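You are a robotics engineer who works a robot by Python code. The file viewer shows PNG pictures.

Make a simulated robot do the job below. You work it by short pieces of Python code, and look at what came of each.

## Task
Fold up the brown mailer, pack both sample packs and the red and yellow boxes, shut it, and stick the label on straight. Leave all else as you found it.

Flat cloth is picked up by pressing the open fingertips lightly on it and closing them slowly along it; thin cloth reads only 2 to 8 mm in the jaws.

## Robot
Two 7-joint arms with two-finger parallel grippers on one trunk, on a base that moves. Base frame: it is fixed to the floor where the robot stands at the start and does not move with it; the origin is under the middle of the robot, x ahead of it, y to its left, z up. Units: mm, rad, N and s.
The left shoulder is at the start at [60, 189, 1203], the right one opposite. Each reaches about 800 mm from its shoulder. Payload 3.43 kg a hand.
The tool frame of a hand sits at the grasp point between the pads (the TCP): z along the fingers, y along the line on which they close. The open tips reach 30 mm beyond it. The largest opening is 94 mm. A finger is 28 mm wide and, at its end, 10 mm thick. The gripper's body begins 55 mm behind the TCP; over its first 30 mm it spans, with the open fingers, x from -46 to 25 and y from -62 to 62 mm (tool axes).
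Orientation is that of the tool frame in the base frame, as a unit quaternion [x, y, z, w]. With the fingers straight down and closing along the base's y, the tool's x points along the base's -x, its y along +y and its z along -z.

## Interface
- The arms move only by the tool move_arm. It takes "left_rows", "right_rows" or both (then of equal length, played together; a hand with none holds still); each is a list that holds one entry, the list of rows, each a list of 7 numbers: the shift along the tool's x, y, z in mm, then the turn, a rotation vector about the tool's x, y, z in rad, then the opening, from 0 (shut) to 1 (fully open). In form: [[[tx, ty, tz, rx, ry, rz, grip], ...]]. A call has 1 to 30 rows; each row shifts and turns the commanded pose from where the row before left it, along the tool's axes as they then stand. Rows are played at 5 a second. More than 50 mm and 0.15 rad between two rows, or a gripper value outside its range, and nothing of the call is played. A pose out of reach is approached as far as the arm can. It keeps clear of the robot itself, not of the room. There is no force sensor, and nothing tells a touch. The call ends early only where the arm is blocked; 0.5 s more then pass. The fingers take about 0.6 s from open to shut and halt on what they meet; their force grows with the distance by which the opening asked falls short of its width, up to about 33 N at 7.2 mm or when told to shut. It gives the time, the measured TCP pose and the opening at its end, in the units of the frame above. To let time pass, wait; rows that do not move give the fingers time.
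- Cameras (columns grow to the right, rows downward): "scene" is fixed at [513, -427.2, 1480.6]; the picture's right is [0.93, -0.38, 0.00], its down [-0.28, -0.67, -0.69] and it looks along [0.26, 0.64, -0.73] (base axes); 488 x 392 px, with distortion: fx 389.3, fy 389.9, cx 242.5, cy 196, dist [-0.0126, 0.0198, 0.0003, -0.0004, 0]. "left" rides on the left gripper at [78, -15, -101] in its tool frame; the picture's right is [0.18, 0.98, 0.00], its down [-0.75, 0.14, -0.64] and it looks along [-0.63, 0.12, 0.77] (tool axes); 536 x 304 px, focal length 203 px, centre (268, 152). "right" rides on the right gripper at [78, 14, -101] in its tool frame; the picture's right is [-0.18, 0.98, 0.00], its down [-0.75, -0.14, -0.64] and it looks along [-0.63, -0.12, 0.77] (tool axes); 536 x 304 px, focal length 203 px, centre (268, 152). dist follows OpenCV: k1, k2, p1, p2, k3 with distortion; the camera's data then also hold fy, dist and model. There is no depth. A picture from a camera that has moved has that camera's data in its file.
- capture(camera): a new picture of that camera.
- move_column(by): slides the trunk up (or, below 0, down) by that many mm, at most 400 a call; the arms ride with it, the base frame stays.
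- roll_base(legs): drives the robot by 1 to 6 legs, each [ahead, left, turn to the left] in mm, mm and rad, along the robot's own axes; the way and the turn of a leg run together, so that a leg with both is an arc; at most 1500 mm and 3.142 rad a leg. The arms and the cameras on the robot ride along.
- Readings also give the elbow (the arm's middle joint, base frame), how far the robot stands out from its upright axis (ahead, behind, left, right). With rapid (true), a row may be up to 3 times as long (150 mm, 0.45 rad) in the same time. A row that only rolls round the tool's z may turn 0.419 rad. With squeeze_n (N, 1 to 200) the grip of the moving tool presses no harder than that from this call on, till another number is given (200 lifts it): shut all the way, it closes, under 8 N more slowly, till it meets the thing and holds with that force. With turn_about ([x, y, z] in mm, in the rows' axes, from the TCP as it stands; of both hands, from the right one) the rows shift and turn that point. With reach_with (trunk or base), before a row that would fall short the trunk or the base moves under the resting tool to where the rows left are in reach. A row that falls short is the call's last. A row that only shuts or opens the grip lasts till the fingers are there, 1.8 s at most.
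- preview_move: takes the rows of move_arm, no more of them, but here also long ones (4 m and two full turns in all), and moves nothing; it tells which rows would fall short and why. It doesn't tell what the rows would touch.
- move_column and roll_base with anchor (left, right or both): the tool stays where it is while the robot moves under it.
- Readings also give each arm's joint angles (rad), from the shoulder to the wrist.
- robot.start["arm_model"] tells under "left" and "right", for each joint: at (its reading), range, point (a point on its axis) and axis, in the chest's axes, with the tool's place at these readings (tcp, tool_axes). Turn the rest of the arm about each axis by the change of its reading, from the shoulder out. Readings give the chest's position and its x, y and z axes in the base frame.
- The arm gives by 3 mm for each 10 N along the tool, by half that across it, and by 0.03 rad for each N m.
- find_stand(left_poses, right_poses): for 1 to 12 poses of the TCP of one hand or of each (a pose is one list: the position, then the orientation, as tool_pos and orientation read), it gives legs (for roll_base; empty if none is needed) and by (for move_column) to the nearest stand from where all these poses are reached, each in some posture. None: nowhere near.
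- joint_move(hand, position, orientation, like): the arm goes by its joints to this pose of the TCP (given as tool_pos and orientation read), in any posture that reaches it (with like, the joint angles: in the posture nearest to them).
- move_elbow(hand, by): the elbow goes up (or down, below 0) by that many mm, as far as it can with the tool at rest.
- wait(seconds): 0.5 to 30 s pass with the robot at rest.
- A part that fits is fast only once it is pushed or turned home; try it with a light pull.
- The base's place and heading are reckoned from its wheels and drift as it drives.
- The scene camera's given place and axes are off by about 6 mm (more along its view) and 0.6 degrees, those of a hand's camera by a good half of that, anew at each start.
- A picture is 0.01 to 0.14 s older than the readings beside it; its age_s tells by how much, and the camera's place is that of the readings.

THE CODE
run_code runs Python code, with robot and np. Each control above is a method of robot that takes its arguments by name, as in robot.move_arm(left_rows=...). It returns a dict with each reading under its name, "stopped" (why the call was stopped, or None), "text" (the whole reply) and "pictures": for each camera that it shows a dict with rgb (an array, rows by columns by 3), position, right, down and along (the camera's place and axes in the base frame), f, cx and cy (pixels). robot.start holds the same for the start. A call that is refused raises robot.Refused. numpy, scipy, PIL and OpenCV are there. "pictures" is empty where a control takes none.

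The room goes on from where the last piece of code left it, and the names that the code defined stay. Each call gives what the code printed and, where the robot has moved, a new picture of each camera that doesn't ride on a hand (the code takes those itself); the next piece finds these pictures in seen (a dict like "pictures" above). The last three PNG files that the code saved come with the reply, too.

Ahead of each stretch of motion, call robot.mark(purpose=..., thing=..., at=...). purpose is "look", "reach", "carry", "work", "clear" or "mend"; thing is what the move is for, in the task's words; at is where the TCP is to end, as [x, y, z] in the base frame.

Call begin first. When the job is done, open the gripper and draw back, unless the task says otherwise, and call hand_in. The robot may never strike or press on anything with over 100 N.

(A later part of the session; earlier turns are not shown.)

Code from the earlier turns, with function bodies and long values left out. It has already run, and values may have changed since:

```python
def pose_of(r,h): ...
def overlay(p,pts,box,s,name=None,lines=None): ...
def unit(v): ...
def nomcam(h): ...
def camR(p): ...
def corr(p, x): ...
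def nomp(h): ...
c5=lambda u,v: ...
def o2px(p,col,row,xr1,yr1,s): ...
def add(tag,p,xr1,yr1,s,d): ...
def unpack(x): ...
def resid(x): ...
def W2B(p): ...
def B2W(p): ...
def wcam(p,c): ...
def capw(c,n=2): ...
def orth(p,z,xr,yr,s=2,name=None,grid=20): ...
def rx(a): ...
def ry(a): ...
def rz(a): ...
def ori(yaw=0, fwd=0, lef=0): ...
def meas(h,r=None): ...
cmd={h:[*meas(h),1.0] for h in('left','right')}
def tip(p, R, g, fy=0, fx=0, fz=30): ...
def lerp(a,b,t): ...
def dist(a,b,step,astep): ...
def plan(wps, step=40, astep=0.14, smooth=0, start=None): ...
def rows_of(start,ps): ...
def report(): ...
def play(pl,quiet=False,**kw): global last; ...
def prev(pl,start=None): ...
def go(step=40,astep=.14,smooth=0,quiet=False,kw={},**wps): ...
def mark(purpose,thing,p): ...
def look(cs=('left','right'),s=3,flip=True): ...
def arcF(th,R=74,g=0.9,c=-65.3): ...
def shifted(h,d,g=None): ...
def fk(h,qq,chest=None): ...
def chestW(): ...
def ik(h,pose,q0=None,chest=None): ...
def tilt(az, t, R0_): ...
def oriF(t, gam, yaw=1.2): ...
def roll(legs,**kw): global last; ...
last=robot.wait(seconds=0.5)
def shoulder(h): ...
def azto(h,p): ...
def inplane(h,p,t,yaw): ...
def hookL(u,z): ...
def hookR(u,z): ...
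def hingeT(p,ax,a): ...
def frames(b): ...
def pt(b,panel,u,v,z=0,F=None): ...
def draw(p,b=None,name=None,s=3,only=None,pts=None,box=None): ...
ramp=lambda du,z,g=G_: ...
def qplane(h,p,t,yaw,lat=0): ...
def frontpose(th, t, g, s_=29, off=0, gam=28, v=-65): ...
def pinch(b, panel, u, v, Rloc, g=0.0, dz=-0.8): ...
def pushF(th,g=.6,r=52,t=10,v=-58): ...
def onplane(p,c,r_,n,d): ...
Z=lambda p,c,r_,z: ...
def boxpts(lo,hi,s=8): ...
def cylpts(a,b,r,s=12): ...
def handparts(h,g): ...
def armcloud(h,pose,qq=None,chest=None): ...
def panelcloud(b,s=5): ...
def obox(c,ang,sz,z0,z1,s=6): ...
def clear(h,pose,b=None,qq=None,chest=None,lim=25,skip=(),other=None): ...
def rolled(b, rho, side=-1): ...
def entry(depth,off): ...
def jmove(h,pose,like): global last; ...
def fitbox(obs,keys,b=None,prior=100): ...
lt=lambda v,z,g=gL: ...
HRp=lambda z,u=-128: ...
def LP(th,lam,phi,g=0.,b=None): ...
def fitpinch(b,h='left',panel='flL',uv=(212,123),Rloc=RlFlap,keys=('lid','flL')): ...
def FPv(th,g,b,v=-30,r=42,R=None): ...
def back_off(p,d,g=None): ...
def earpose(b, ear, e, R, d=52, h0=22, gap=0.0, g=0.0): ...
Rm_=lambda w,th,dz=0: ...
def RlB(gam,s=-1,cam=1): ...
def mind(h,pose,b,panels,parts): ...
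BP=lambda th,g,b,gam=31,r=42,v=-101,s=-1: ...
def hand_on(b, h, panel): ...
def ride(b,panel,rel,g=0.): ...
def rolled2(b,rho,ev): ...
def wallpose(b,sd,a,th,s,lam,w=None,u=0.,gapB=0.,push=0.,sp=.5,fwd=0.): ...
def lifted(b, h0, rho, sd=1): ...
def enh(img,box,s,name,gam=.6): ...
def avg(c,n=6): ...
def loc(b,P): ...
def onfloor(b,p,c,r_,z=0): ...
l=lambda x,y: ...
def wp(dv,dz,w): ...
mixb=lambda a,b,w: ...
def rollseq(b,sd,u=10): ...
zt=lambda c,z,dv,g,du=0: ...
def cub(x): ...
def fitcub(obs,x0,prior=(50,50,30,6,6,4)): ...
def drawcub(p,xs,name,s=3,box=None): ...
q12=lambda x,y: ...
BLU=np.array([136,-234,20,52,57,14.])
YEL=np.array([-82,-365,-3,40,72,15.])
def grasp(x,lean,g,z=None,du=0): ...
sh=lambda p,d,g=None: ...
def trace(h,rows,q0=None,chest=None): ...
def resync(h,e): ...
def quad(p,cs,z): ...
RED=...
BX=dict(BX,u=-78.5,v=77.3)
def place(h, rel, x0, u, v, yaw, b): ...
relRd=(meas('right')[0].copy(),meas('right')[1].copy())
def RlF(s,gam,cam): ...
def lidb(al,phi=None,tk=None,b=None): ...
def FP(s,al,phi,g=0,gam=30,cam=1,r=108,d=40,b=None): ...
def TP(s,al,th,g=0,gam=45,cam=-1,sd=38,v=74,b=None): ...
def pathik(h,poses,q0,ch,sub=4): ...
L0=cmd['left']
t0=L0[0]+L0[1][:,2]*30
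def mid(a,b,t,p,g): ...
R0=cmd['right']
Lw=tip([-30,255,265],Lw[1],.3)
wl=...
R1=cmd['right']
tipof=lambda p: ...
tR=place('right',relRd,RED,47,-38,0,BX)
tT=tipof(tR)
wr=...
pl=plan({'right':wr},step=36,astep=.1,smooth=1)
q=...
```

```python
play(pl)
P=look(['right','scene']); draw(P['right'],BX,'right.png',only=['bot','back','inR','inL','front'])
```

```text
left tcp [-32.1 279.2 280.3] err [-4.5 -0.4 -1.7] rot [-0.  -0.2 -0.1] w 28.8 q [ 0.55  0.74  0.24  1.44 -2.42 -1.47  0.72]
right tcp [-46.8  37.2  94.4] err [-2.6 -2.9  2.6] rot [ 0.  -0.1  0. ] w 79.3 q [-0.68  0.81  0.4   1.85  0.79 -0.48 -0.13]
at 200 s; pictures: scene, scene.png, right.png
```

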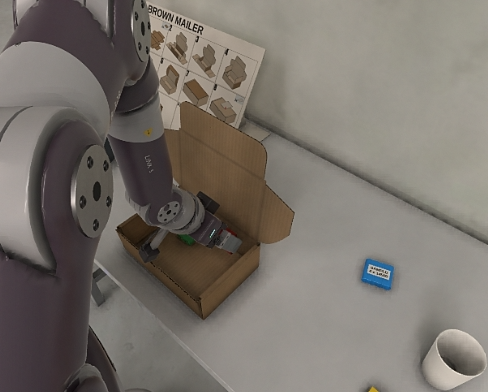

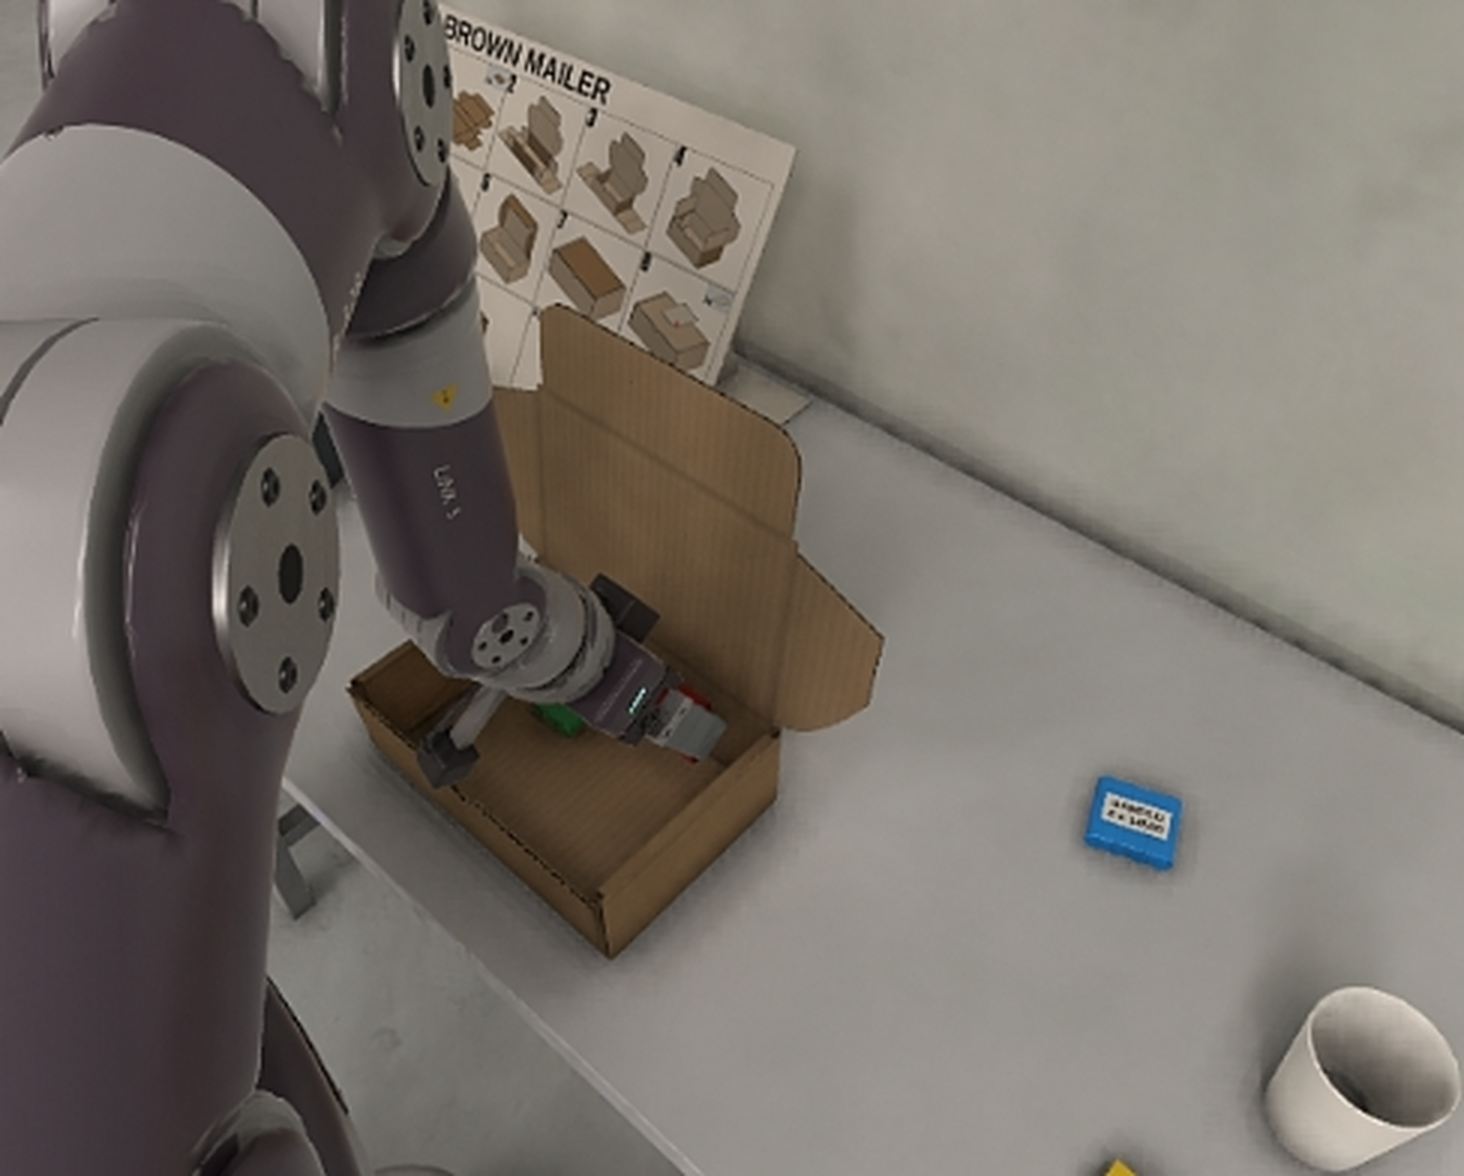

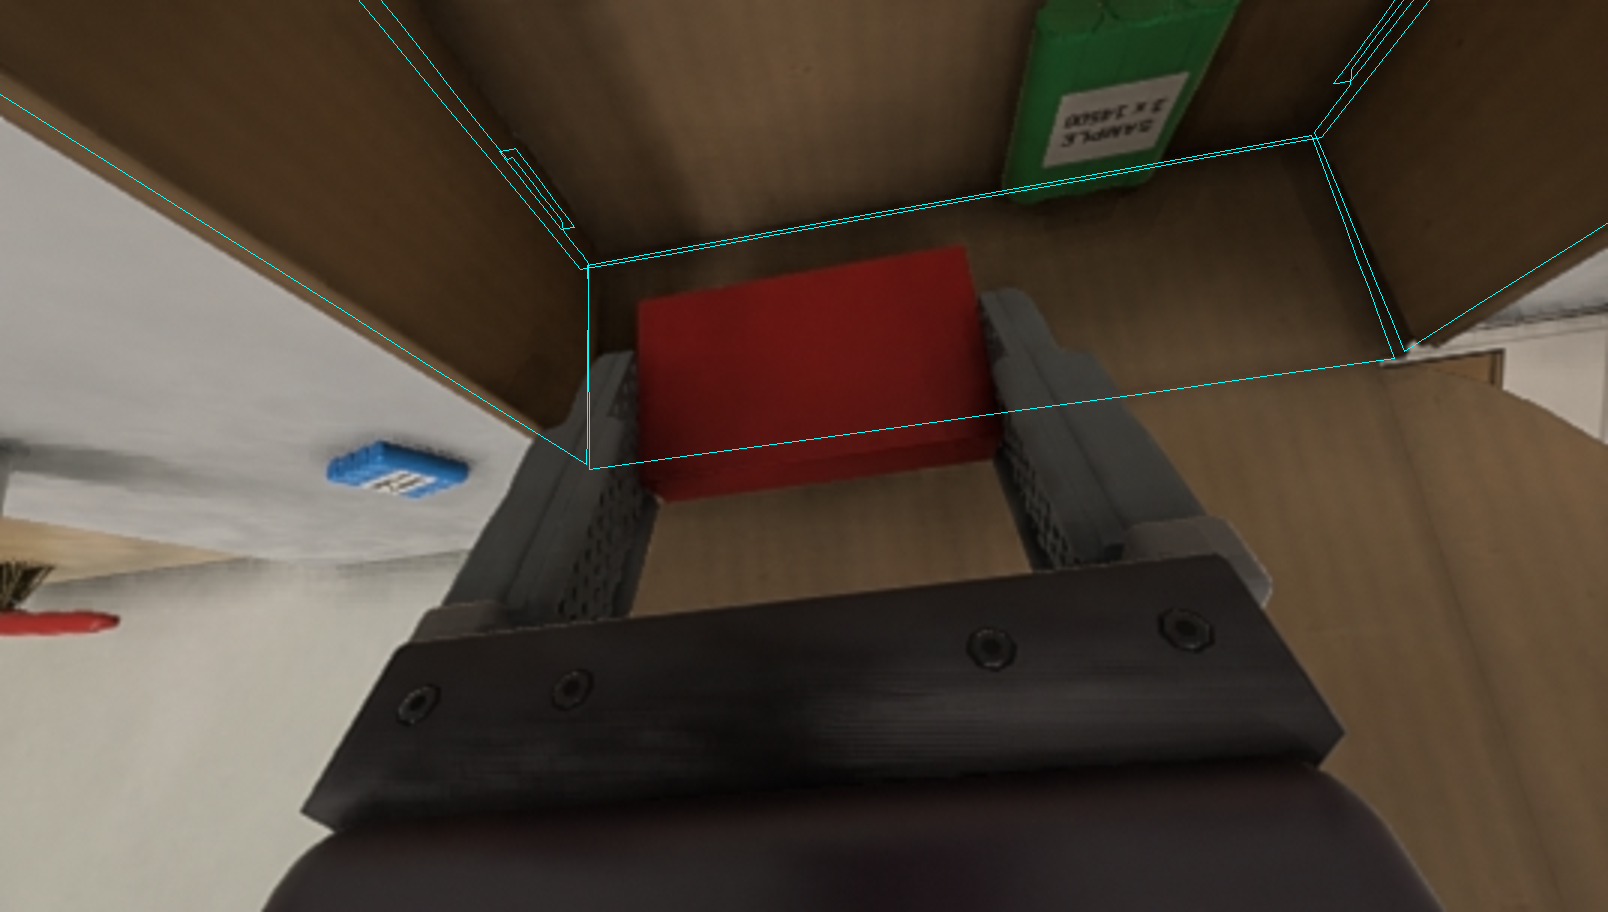

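```python
e=meas('right')[0]-cmd['right'][0]
tR=place('right',relRd,RED,48,-37,0,BX); tT=tipof(tR)
pR=tip(tT-e+[0,0,0.8],ry(2)@tR[1],0)
print(clear('right',[pR[0]+e,pR[1],.96],BX,lim=16,skip=('green','red')))
go(right=[sh(pR,[0,0,12]),pR],step=18,quiet=True); report()
mark('clear','red box',pR[0]+[-20,0,110])
go(right=[[pR[0],pR[1],.97]])
P=look(['right'])
```

```text
finger-bot 16, finger-back 13, finger-beR 16, finger-spR 12, finger-inR 12, cam-front 13
left tcp [-32.1 279.4 280.3] err [-4.5 -0.2 -1.7] rot [-0.  -0.2 -0.1] w 28.8 q [ 0.55  0.74  0.24  1.44 -2.42 -1.47  0.72]
right tcp [-39.2  40.4  47.7] err [-1.5 -3.6  2.2] rot [ 0.2 -0.3 -0. ] w 79.3 q [-0.67  0.95  0.41  1.72  0.76 -0.46 -0.1 ]
left tcp [-30.4 279.3 281. ] err [-2.8 -0.3 -1. ] rot [-0.  -0.2 -0.1] w 28.8 q [ 0.55  0.74  0.24  1.44 -2.42 -1.47  0.72]
right tcp [-39.1  41.7  47.8] err [-1.4 -2.3  2.3] rot [ 0.1 -0.3 -0.1] w 91.0 q [-0.67  0.95  0.4   1.71  0.76 -0.46 -0.11]
at 202 s; pictures: scene, right.png
```

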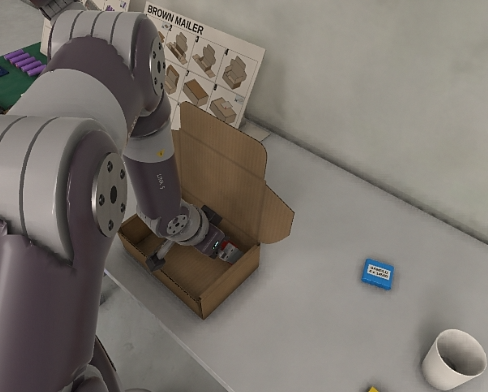

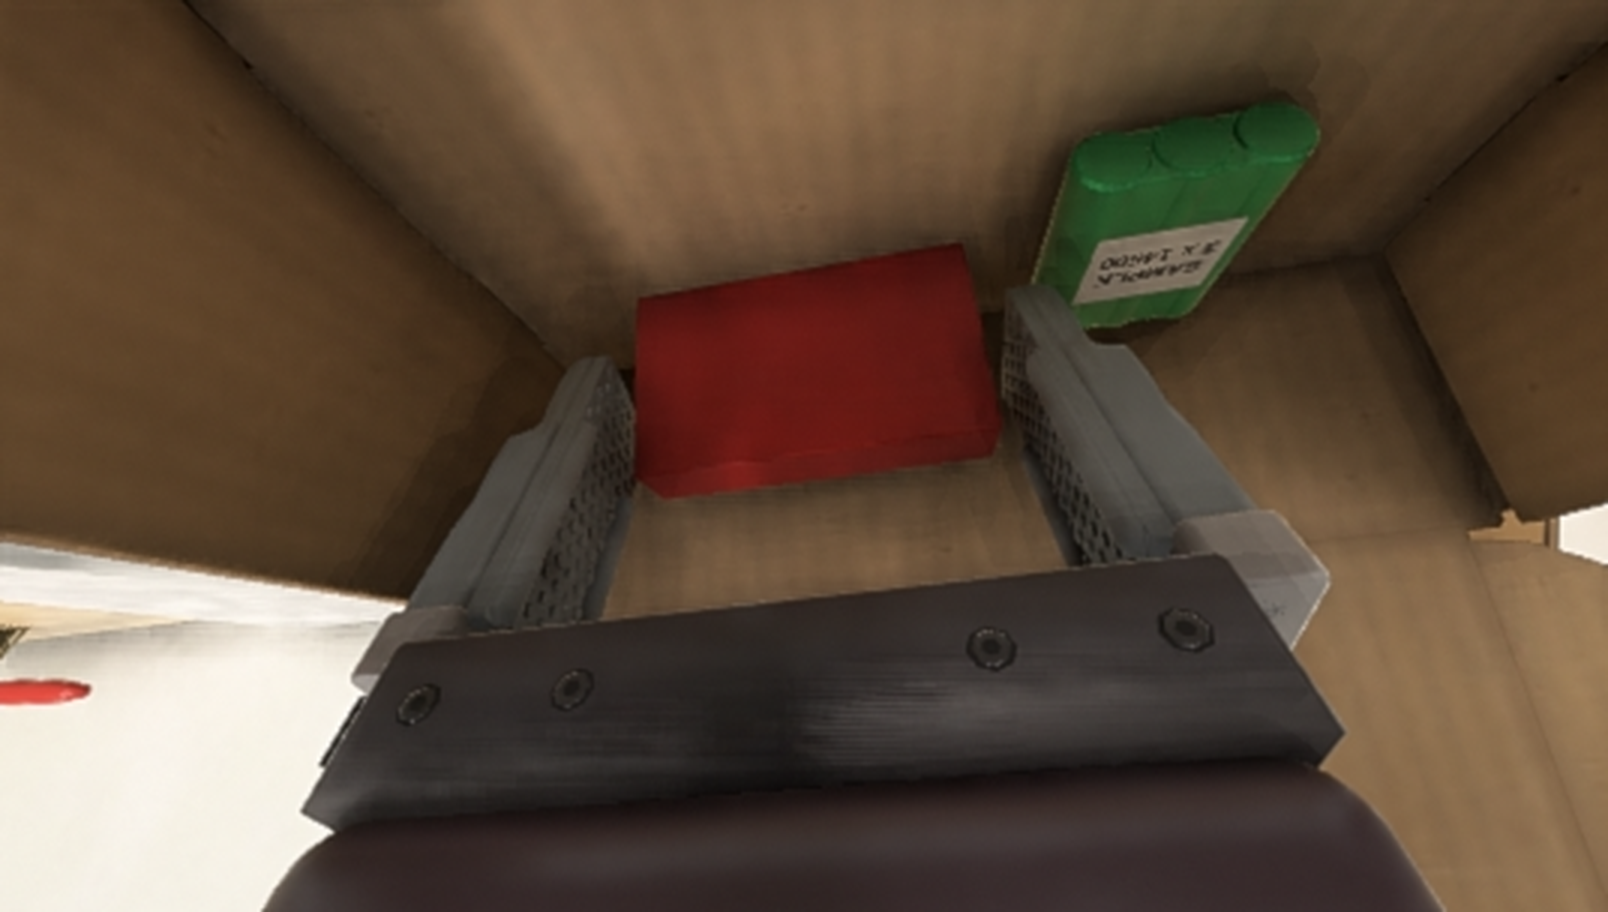

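```python
print(BLU,YEL)
gB=grasp(BLU,20,.85); tB=tipof(gB); R0=cmd['right']; t0=tipof(R0)
preB=tip(tB+gB[1][:,2]*-50,gB[1],.85)
wr=[tip(t0+[-4,0,50],R0[1],.97),tip(t0+[-18,0,105],R0[1],.95),tip([-60,-50,130],rz(8)@ori(0,32),.85),tip([-40,-170,120],rz(20)@ori(0,32),.85),tip([80,-245,85],rz(20)@ori(0,26),.85),preB]
pl=plan({'right':wr},step=45,astep=.12,smooth=1); r=prev(pl)
q=np.array(last['right_joint angles'])
for p in pl['right']:
    q,e=ik('right',p,q); print(tipof(p).round(),q.round(2),round(e,1),clear('right',p,BX,q,lim=22,skip=('green','red')))
```

```text
[ 136. -234.   20.   52.   57.   14.] [ -82. -365.   -3.   40.   72.   15.]
12 rows: every row is in reach
[-27.  44.  62.] [-0.67  0.85  0.36  1.81  0.84 -0.42 -0.19] 0.0 finger-back 18, finger-lid 19, finger-beR 18, finger-outR 21, finger-spR 15, finger-inR 15
[-36.  44. 103.] [-0.69  0.74  0.31  1.93  0.94 -0.39 -0.28] 0.0 
[-47.  15. 126.] [-0.63  0.59  0.39  2.04  0.73 -0.43 -0.17] 0.0 
[-55. -26. 129.] [-0.51  0.51  0.49  2.12  0.42 -0.52 -0.02] 0.0 
[-55. -67. 128.] [-0.34  0.48  0.54  2.17  0.15 -0.59  0.01] 0.0 
[ -50. -108.  125.] [-0.14  0.48  0.55  2.18 -0.1  -0.62 -0.01] 0.0 
[ -40. -147.  121.] [ 0.05  0.52  0.52  2.15 -0.34 -0.6  -0.03] 0.0 
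[ -16. -181.  113.] [ 0.17  0.6   0.44  2.06 -0.55 -0.51  0.04] 0.0 
[  17. -205.  103.] [ 0.22  0.72  0.33  1.96 -0.75 -0.4   0.19] 0.0 
[  51. -227.   93.] [ 0.25  0.87  0.17  1.86 -1.03 -0.31  0.46] 0.0 
[  87. -243.   78.] [ 0.25  1.06 -0.03  1.75 -1.57 -0.24  1.01] 0.0 
[ 120. -240.   53.] [ 0.21  1.24 -0.14  1.54 -2.39 -0.27  1.87] 0.0
at 202 s; pictures: scene
```

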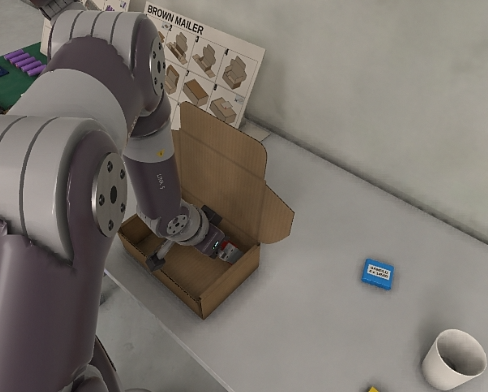

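```python
for ln in(14,17,20):
    g_=grasp(BLU,ln,.75); p_=place('right',g_,BLU,-21,45,0,BX); print(ln,clear('right',[p_[0],p_[1],.75],BX,lim=22,skip=('green','red')))
mark('reach','blue sample pack',gB[0])
play(pl)
P=look(['right']); drawcub(P['right'],[BLU],'right.png')
```

```text
14 finger-table 5, finger-bot 4, finger-feL 17, finger-outL 20, finger-spL 13, finger-inL 13, body-front 21, body-feL 15, body-outL 15, body-spL 11, body-inL 11
17 finger-table 5, finger-bot 4, finger-feL 17, finger-outL 20, finger-spL 13, finger-inL 13, body-front 17, body-feL 14, body-outL 14, body-spL 10, body-inL 10
20 finger-table 5, finger-bot 4, finger-feL 17, finger-outL 20, finger-spL 13, finger-inL 13, body-front 12, body-feL 12, body-outL 13, body-spL 8, body-inL 8
left tcp [-31.2 278.6 281.2] err [-3.6 -0.9 -0.8] rot [ 0.  -0.3 -0.2] w 28.8 q [ 0.55  0.74  0.24  1.44 -2.42 -1.47  0.72]
right tcp [ 108.  -249.3   84.8] err [-2.3 -5.9  3.2] rot [ 0.  -0.  -0.1] w 80.2 q [ 0.22  1.26 -0.2   1.59 -2.37 -0.26  1.85]
at 205 s; pictures: scene, right.png
```

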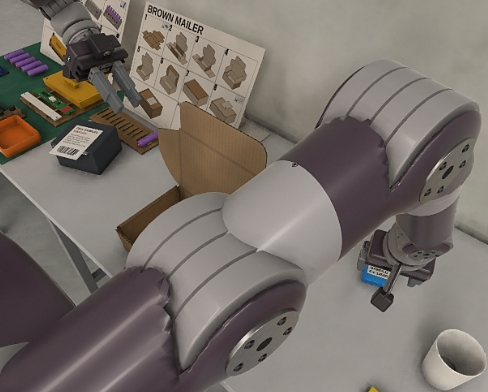

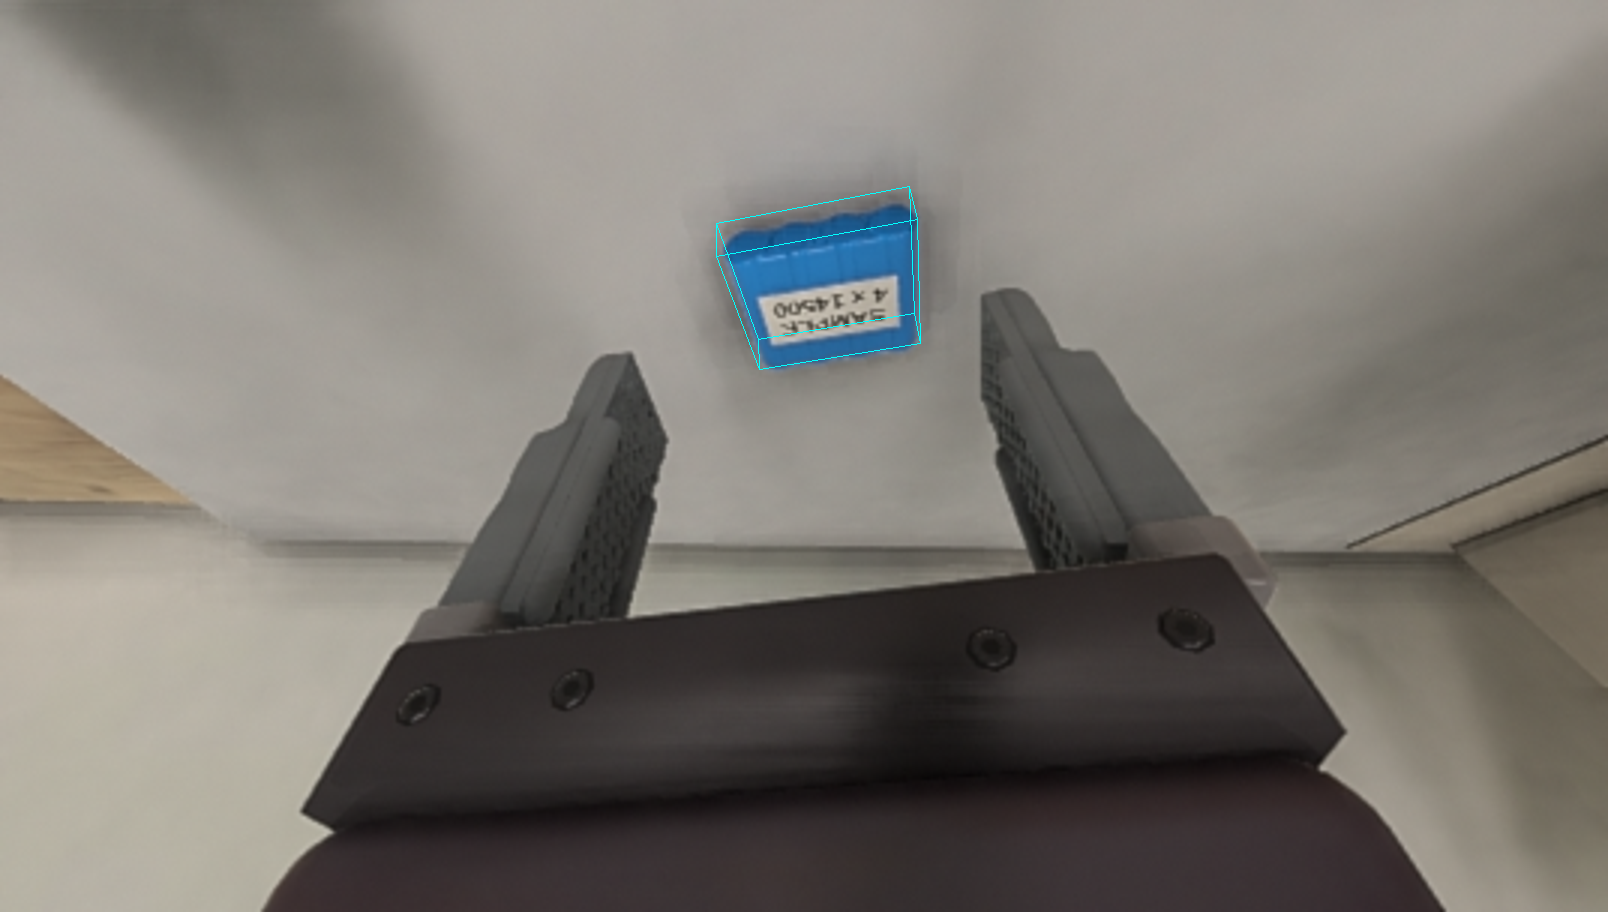

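```python
p=P['right']
c=quad(p,[(758,297),(897,276),(900,322),(771,345)],12.6)
print(Z(p,735,264,12.6).round(1),Z(p,910,231,12.6).round(1),Z(p,765,367,12.6).round(1),Z(p,912,347,12.6).round(1))
```

```text
centre [ 138.7 -232.5   12.6] sides [42.7, 20.3, 43.7, 22.5] dirs [ 108.2   20.1  -69.  -162.6]
[ 123.2 -264.2   12.6] [ 105.7 -217.    12.6] [ 168.5 -250.2   12.6] [ 152.5 -200.7   12.6]
at 205 s; pictures: none, as the robot has not moved
```

```python
BLU=np.array([138,-233,19.3,51,57,14.])
e=meas('right')[0]-cmd['right'][0]
gB=grasp(BLU,19,.78); pB=sh(gB,-e)
go(right=[back_off(pB,14),pB],step=22,quiet=True); print(tipof([*meas('right')]).round(1),tipof(gB).round(1))
go(right=[[pB[0],pB[1],.45],[pB[0],pB[1],0]])
relB=[*meas('right'),0]
P=look(['right'])
```

```text
[ 139.  -231.2    6.4] [ 138.  -233.     6.2]
left tcp [-30.2 278.4 282. ] err [-2.6 -1.2 -0. ] rot [ 0.1 -0.2  0.1] w 28.8 q [ 0.55  0.74  0.24  1.44 -2.42 -1.47  0.72]
right tcp [ 129.4 -234.5   34.6] err [-1.7 -4.2  3.3] rot [-0.2 -0.1  0.1] w 56.2 q [ 0.17  1.43 -0.2   1.39 -2.54 -0.28  2.07]
at 208 s; pictures: scene, right.png
```

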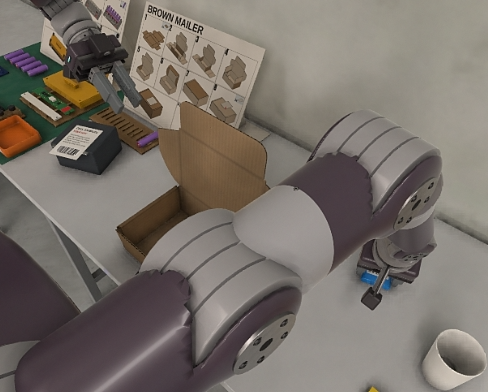

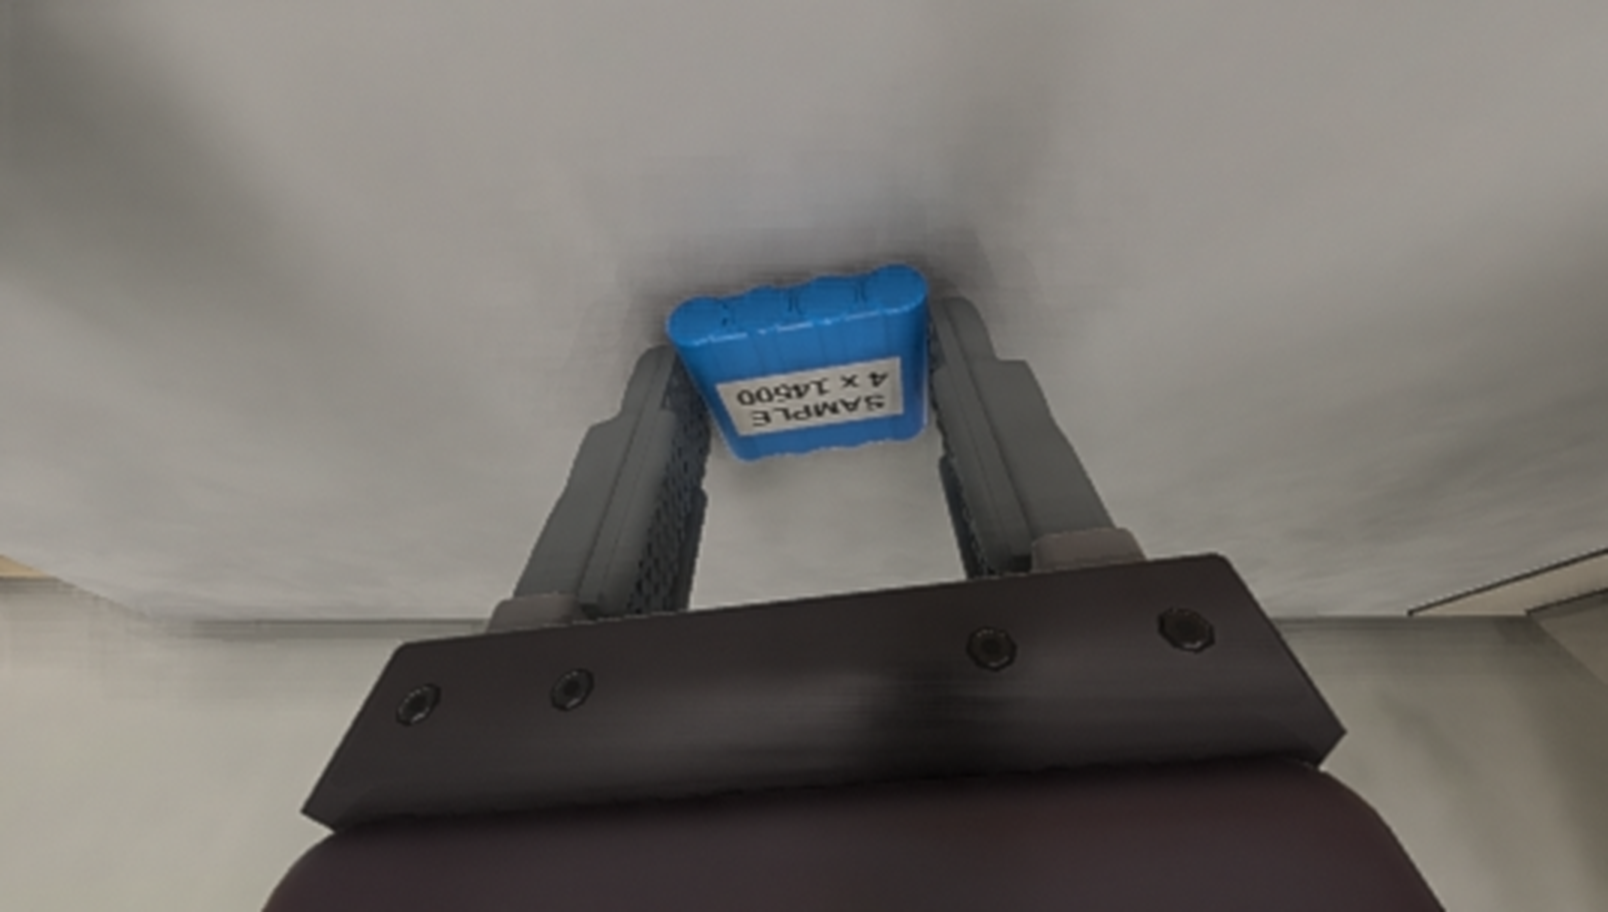

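```python
tb=place('right',relB,BLU,-20,43,0,BX); tT=tipof(tb); R0=cmd['right']; t0=tipof(R0)
wr=[tip(t0+[-3,0,22],R0[1],0),tip([85,-225,70],rz(19)@ori(0,26),0),tip([-50,-150,118],rz(17)@ori(0,30),0),tip([-95,-20,122],rz(6)@ori(0,25),0),tip(tT+[0,0,105],tb[1],0),tip(tT+[2,3,28],tb[1],0)]
pl=plan({'right':wr},step=38,astep=.1,smooth=1); r=prev(pl)
q=np.array(last['right_joint angles'])
for p in pl['right']:
    q,e=ik('right',p,q); print(tipof(p).round(),q.round(2),round(e,1),clear('right',[p[0],p[1],.6],BX,q,lim=22,skip=('green','red','blue')))
```

```text
16 rows: every row is in reach
[ 125. -227.   35.] [ 0.17  1.3  -0.17  1.53 -2.3  -0.23  1.83] 0.0 
[  98. -225.   59.] [ 0.19  0.88  0.45  1.39 -1.79 -0.21  1.3 ] 0.0 
[  67. -213.   74.] [ 0.19  0.59  0.85  1.3  -1.56 -0.22  1.09] 0.0 
[  36. -198.   87.] [ 0.17  0.34  1.14  1.27 -1.41 -0.22  0.97] 0.0 
[   6. -181.   98.] [ 0.13  0.1   1.37  1.28 -1.29 -0.21  0.89] 0.0 
[ -23. -161.  108.] [ 0.07 -0.13  1.55  1.31 -1.19 -0.19  0.86] 0.0 
[ -47. -134.  115.] [-0.04 -0.29  1.64  1.39 -0.91 -0.14  0.71] 0.0 
[ -66. -104.  119.] [-0.19 -0.29  1.56  1.52 -0.16 -0.14  0.12] 0.0 
[-78. -69. 120.] [-0.36 -0.1   1.31  1.69  0.35 -0.23 -0.18] 0.0 
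[-87. -34. 121.] [-0.51  0.06  1.12  1.77  0.64 -0.27 -0.28] 0.0 
[-93.   2. 120.] [-0.64  0.22  0.91  1.82  0.9  -0.27 -0.38] 0.0 
[-96.  38. 118.] [-0.74  0.39  0.68  1.86  1.16 -0.27 -0.51] 0.0 
[-97.  75. 116.] [-0.82  0.58  0.43  1.89  1.47 -0.26 -0.72] 0.0 
[-97. 108. 102.] [-0.87  0.75  0.25  1.87  1.75 -0.26 -0.93] 0.0 
[-96. 123.  73.] [-0.9   0.86  0.24  1.78  1.77 -0.26 -0.92] 0.0 
[-95. 125.  36.] [-0.9   0.92  0.35  1.65  1.65 -0.26 -0.78] 0.0 finger-feL 21, finger-spL 18, finger-inL 18
at 208 s; pictures: scene
```

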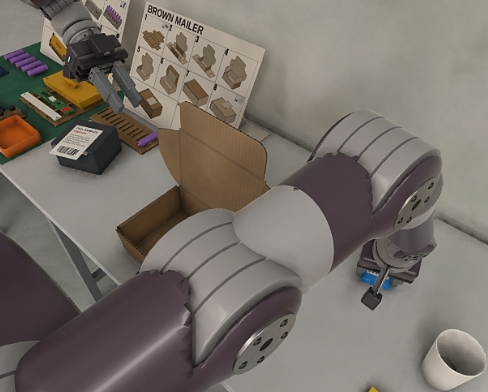

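```python
mark('carry','blue sample pack',tb[0])
play(pl)
P=look(['right']); draw(P['right'],BX,'right.png',only=['bot','back','inR','inL','front'])
```

```text
left tcp [-31.3 278.8 280.2] err [-3.7 -0.8 -1.8] rot [ 0.1 -0.2  0.1] w 28.8 q [ 0.55  0.77  0.17  1.48 -2.42 -1.46  0.72]
right tcp [-107.1  122.8   67.6] err [-1.9 -1.9  3.4] rot [ 0.1  0.1 -0. ] w 56.2 q [-0.89  1.    0.14  1.81  1.48 -0.26 -0.62]
at 212 s; pictures: scene, right.png
```

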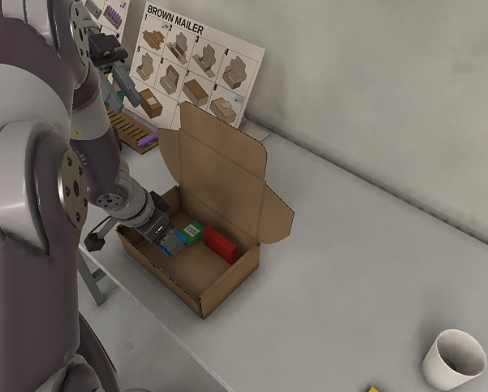

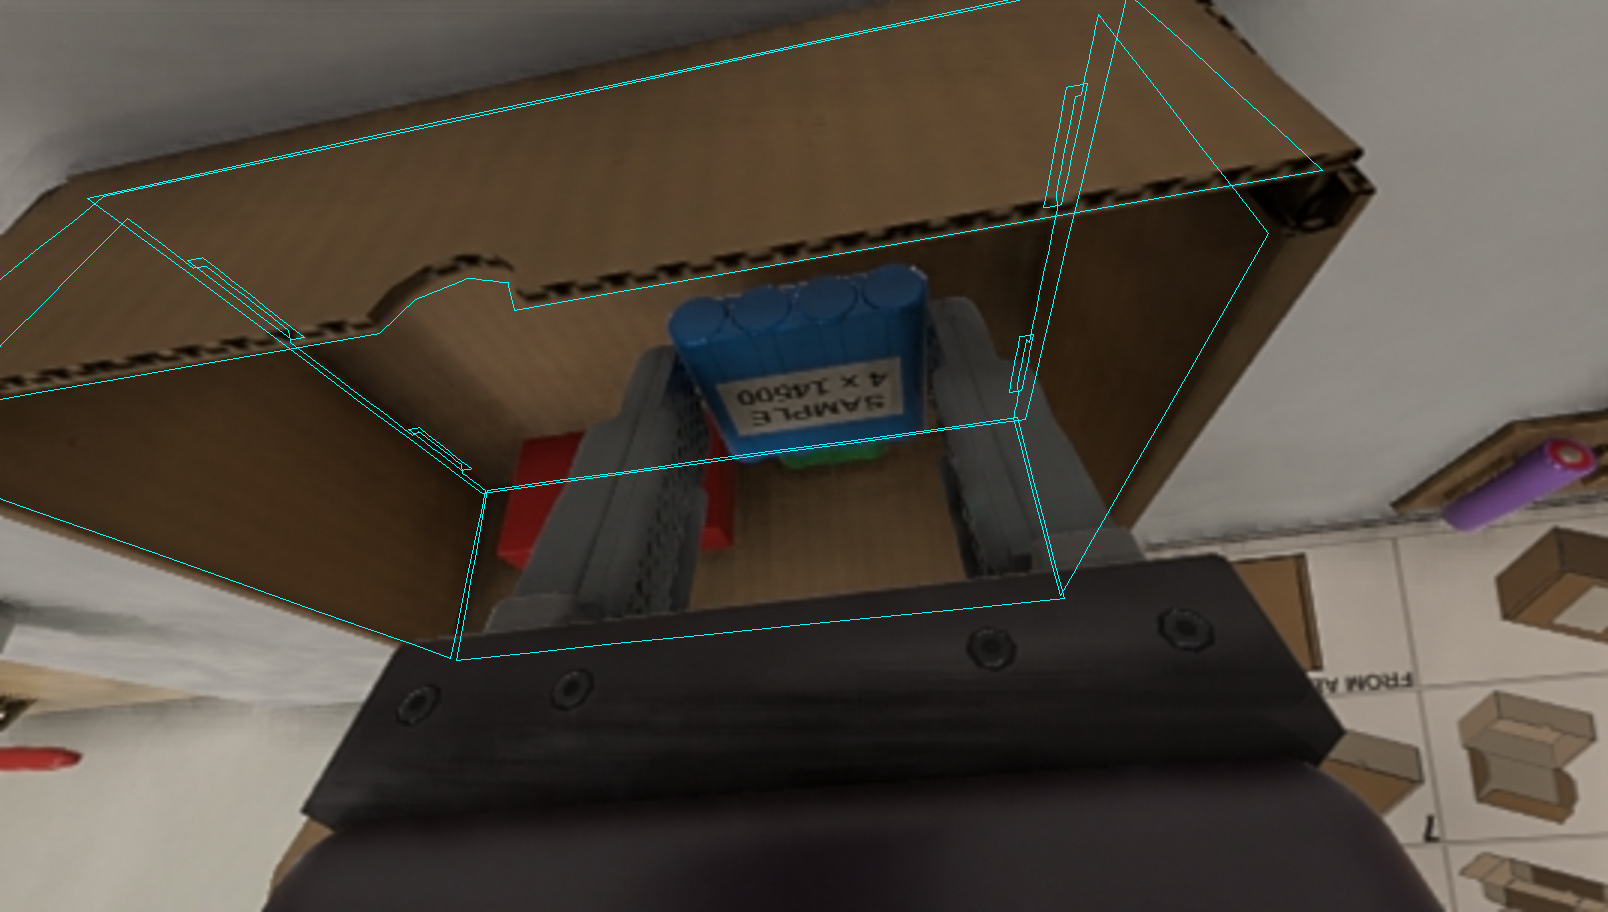

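```python
e=meas('right')[0]-cmd['right'][0]
pR=sh(tb,-e+[-1,0,1.0])
go(right=[sh(pR,[0,0,9]),pR],step=18,quiet=True); print(tipof([*meas('right')]).round(1),tT.round(1))
mark('clear','blue sample pack',pR[0]+[-10,0,110])
go(right=[[pR[0],pR[1],.74]])
P=look(['right'])
```

```text
[-97.8 120.5   8.3] [-97.3 121.7   7.8]
left tcp [-31.3 278.9 280.2] err [-3.7 -0.7 -1.8] rot [ 0.1 -0.2  0.1] w 28.8 q [ 0.55  0.77  0.17  1.48 -2.42 -1.46  0.72]
right tcp [-107.3  121.7   36.6] err [-1.1 -2.   2.8] rot [-0.  0. -0.] w 70.3 q [-0.89  1.06  0.2   1.72  1.37 -0.26 -0.51]
at 214 s; pictures: scene, right.png
```

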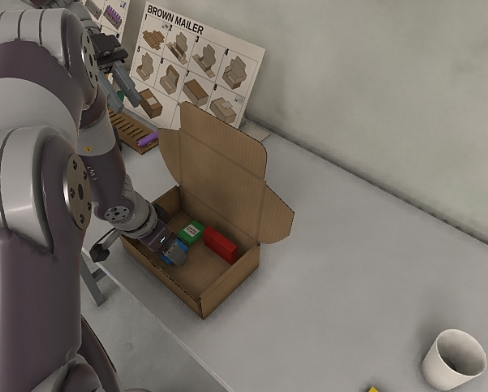

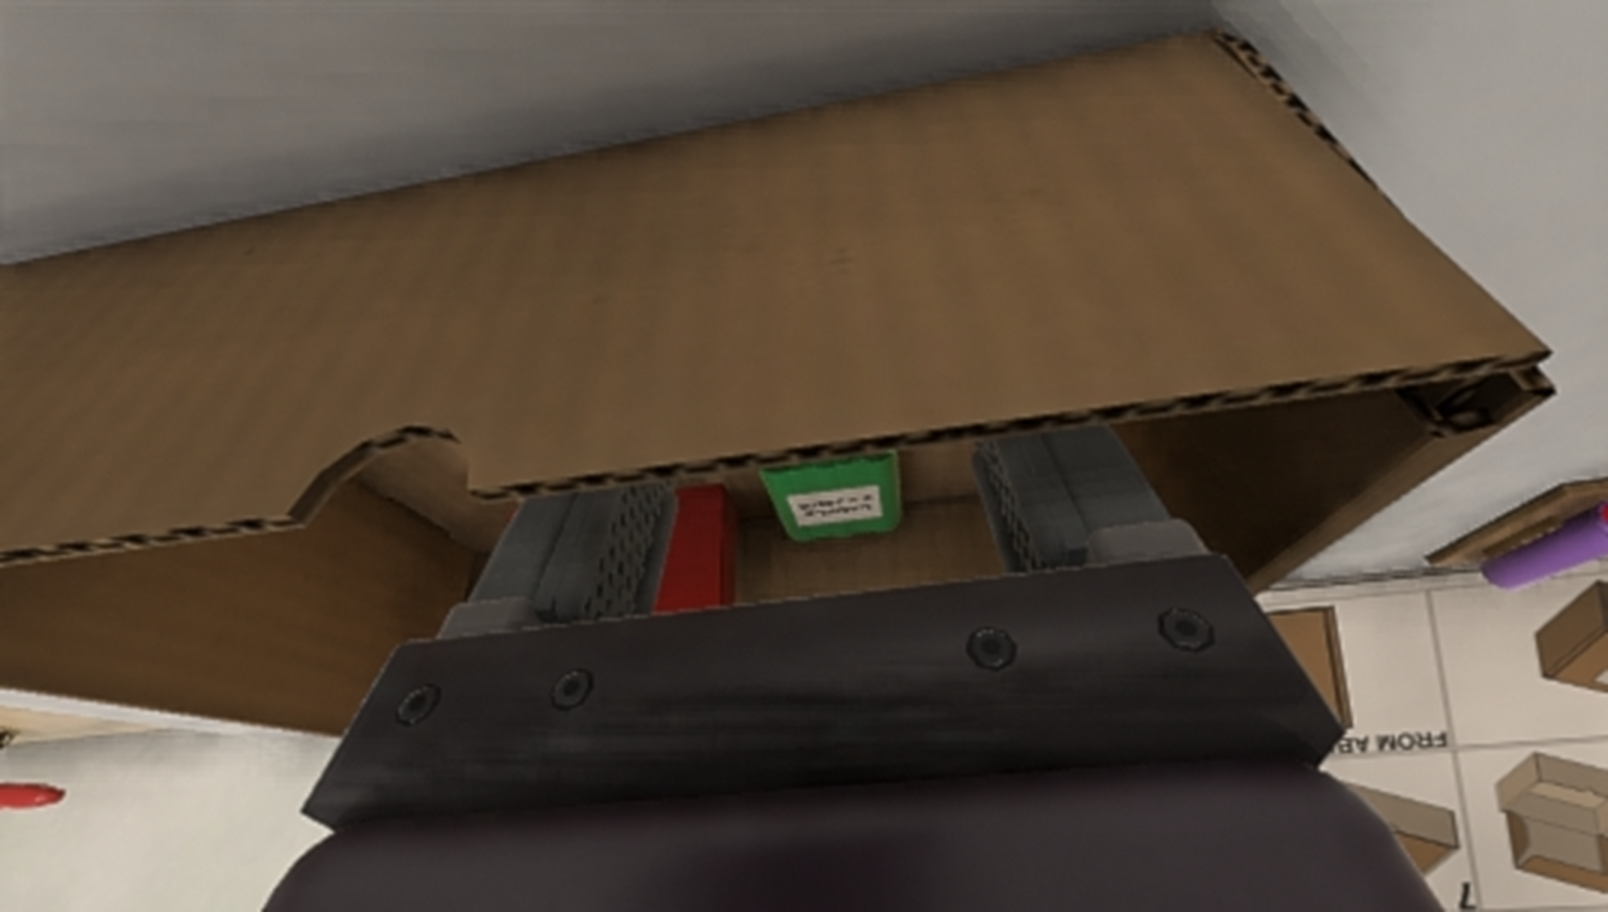

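```python
gY=grasp(YEL,18,1.); tY=tipof(gY); R0=cmd['right']; t0=tipof(R0)
preY=tip(tY+gY[1][:,2]*-52,gY[1],1.)
wr=[tip(t0+[-2,0,50],R0[1],.74),tip(t0+[-3,-5,108],R0[1],.74),tip([-100,-40,120],rz(-1)@ori(0,21),.9),tip([-100,-200,110],rz(-2)@ori(0,21),1.),tip([-100,-345,80],rz(-3)@ori(0,19),1.),preY]
pl=plan({'right':wr},step=46,astep=.12,smooth=1); r=prev(pl)
q=np.array(last['right_joint angles']); ok=True
for p in pl['right']:
    q,e=ik('right',p,q); c=clear('right',p,BX,q,lim=22,skip=('green','red','blue')); print(tipof(p).round(),q.round(2),round(e,1),c)
```

```text
13 rows: every row is in reach
[-98. 123.  51.] [-0.89  0.99  0.1   1.84  1.56 -0.26 -0.7 ] 0.0 finger-feL 16, finger-outL 19, finger-spL 13, finger-inL 13
[-99. 120.  97.] [-0.89  0.9   0.01  1.96  1.79 -0.26 -0.94] 0.0 
[-100.   79.  115.] [-0.82  0.72  0.17  2.02  1.52 -0.25 -0.73] 0.0 
[-100.   34.  117.] [-0.73  0.52  0.47  1.98  1.21 -0.25 -0.49] 0.0 
[-100.  -12.  118.] [-0.61  0.34  0.71  1.95  0.95 -0.25 -0.35] 0.0 
[-100.  -58.  118.] [-0.47  0.19  0.9   1.92  0.72 -0.25 -0.25] 0.0 
[-100. -103.  116.] [-0.3   0.07  1.05  1.89  0.49 -0.24 -0.17] 0.0 
[-100. -149.  113.] [-0.11  0.01  1.13  1.87  0.21 -0.23 -0.07] 0.0 
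[-100. -194.  108.] [ 0.09  0.04  1.11  1.87 -0.08 -0.25  0.03] 0.0 
[-100. -240.  102.] [ 0.27  0.13  1.04  1.87 -0.32 -0.27  0.09] 0.0 
[-100. -284.   93.] [ 0.44  0.25  0.95  1.85 -0.52 -0.27  0.13] 0.0 
[-100. -329.   81.] [ 0.57  0.4   0.83  1.82 -0.71 -0.26  0.19] 0.0 
[ -98. -364.   55.] [ 0.66  0.57  0.73  1.75 -0.83 -0.24  0.23] 0.0
at 214 s; pictures: scene
```

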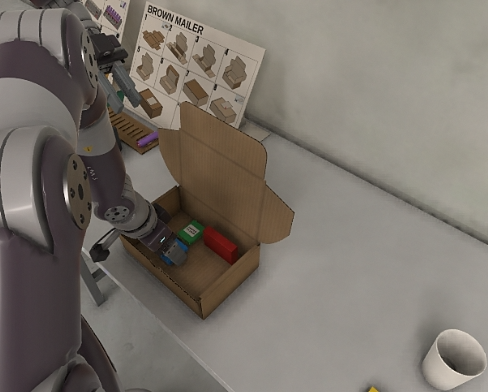

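```python
mark('reach','yellow box',gY[0])
play(pl)
P=look(['scene','right']); drawcub(P['right'],[YEL],'right.png')
```

```text
left tcp [-31.  277.1 281.5] err [-3.4 -2.5 -0.5] rot [ 0.1 -0.3  0.1] w 28.8 q [ 0.55  0.77  0.17  1.48 -2.42 -1.47  0.72]
right tcp [-111.6 -367.1   87. ] err [-4.3 -3.4  3.1] rot [-0.1 -0.3 -0.2] w 94.2 q [ 0.68  0.61  0.63  1.84 -0.76 -0.27  0.14]
at 218 s; pictures: scene, scene.png, right.png
```

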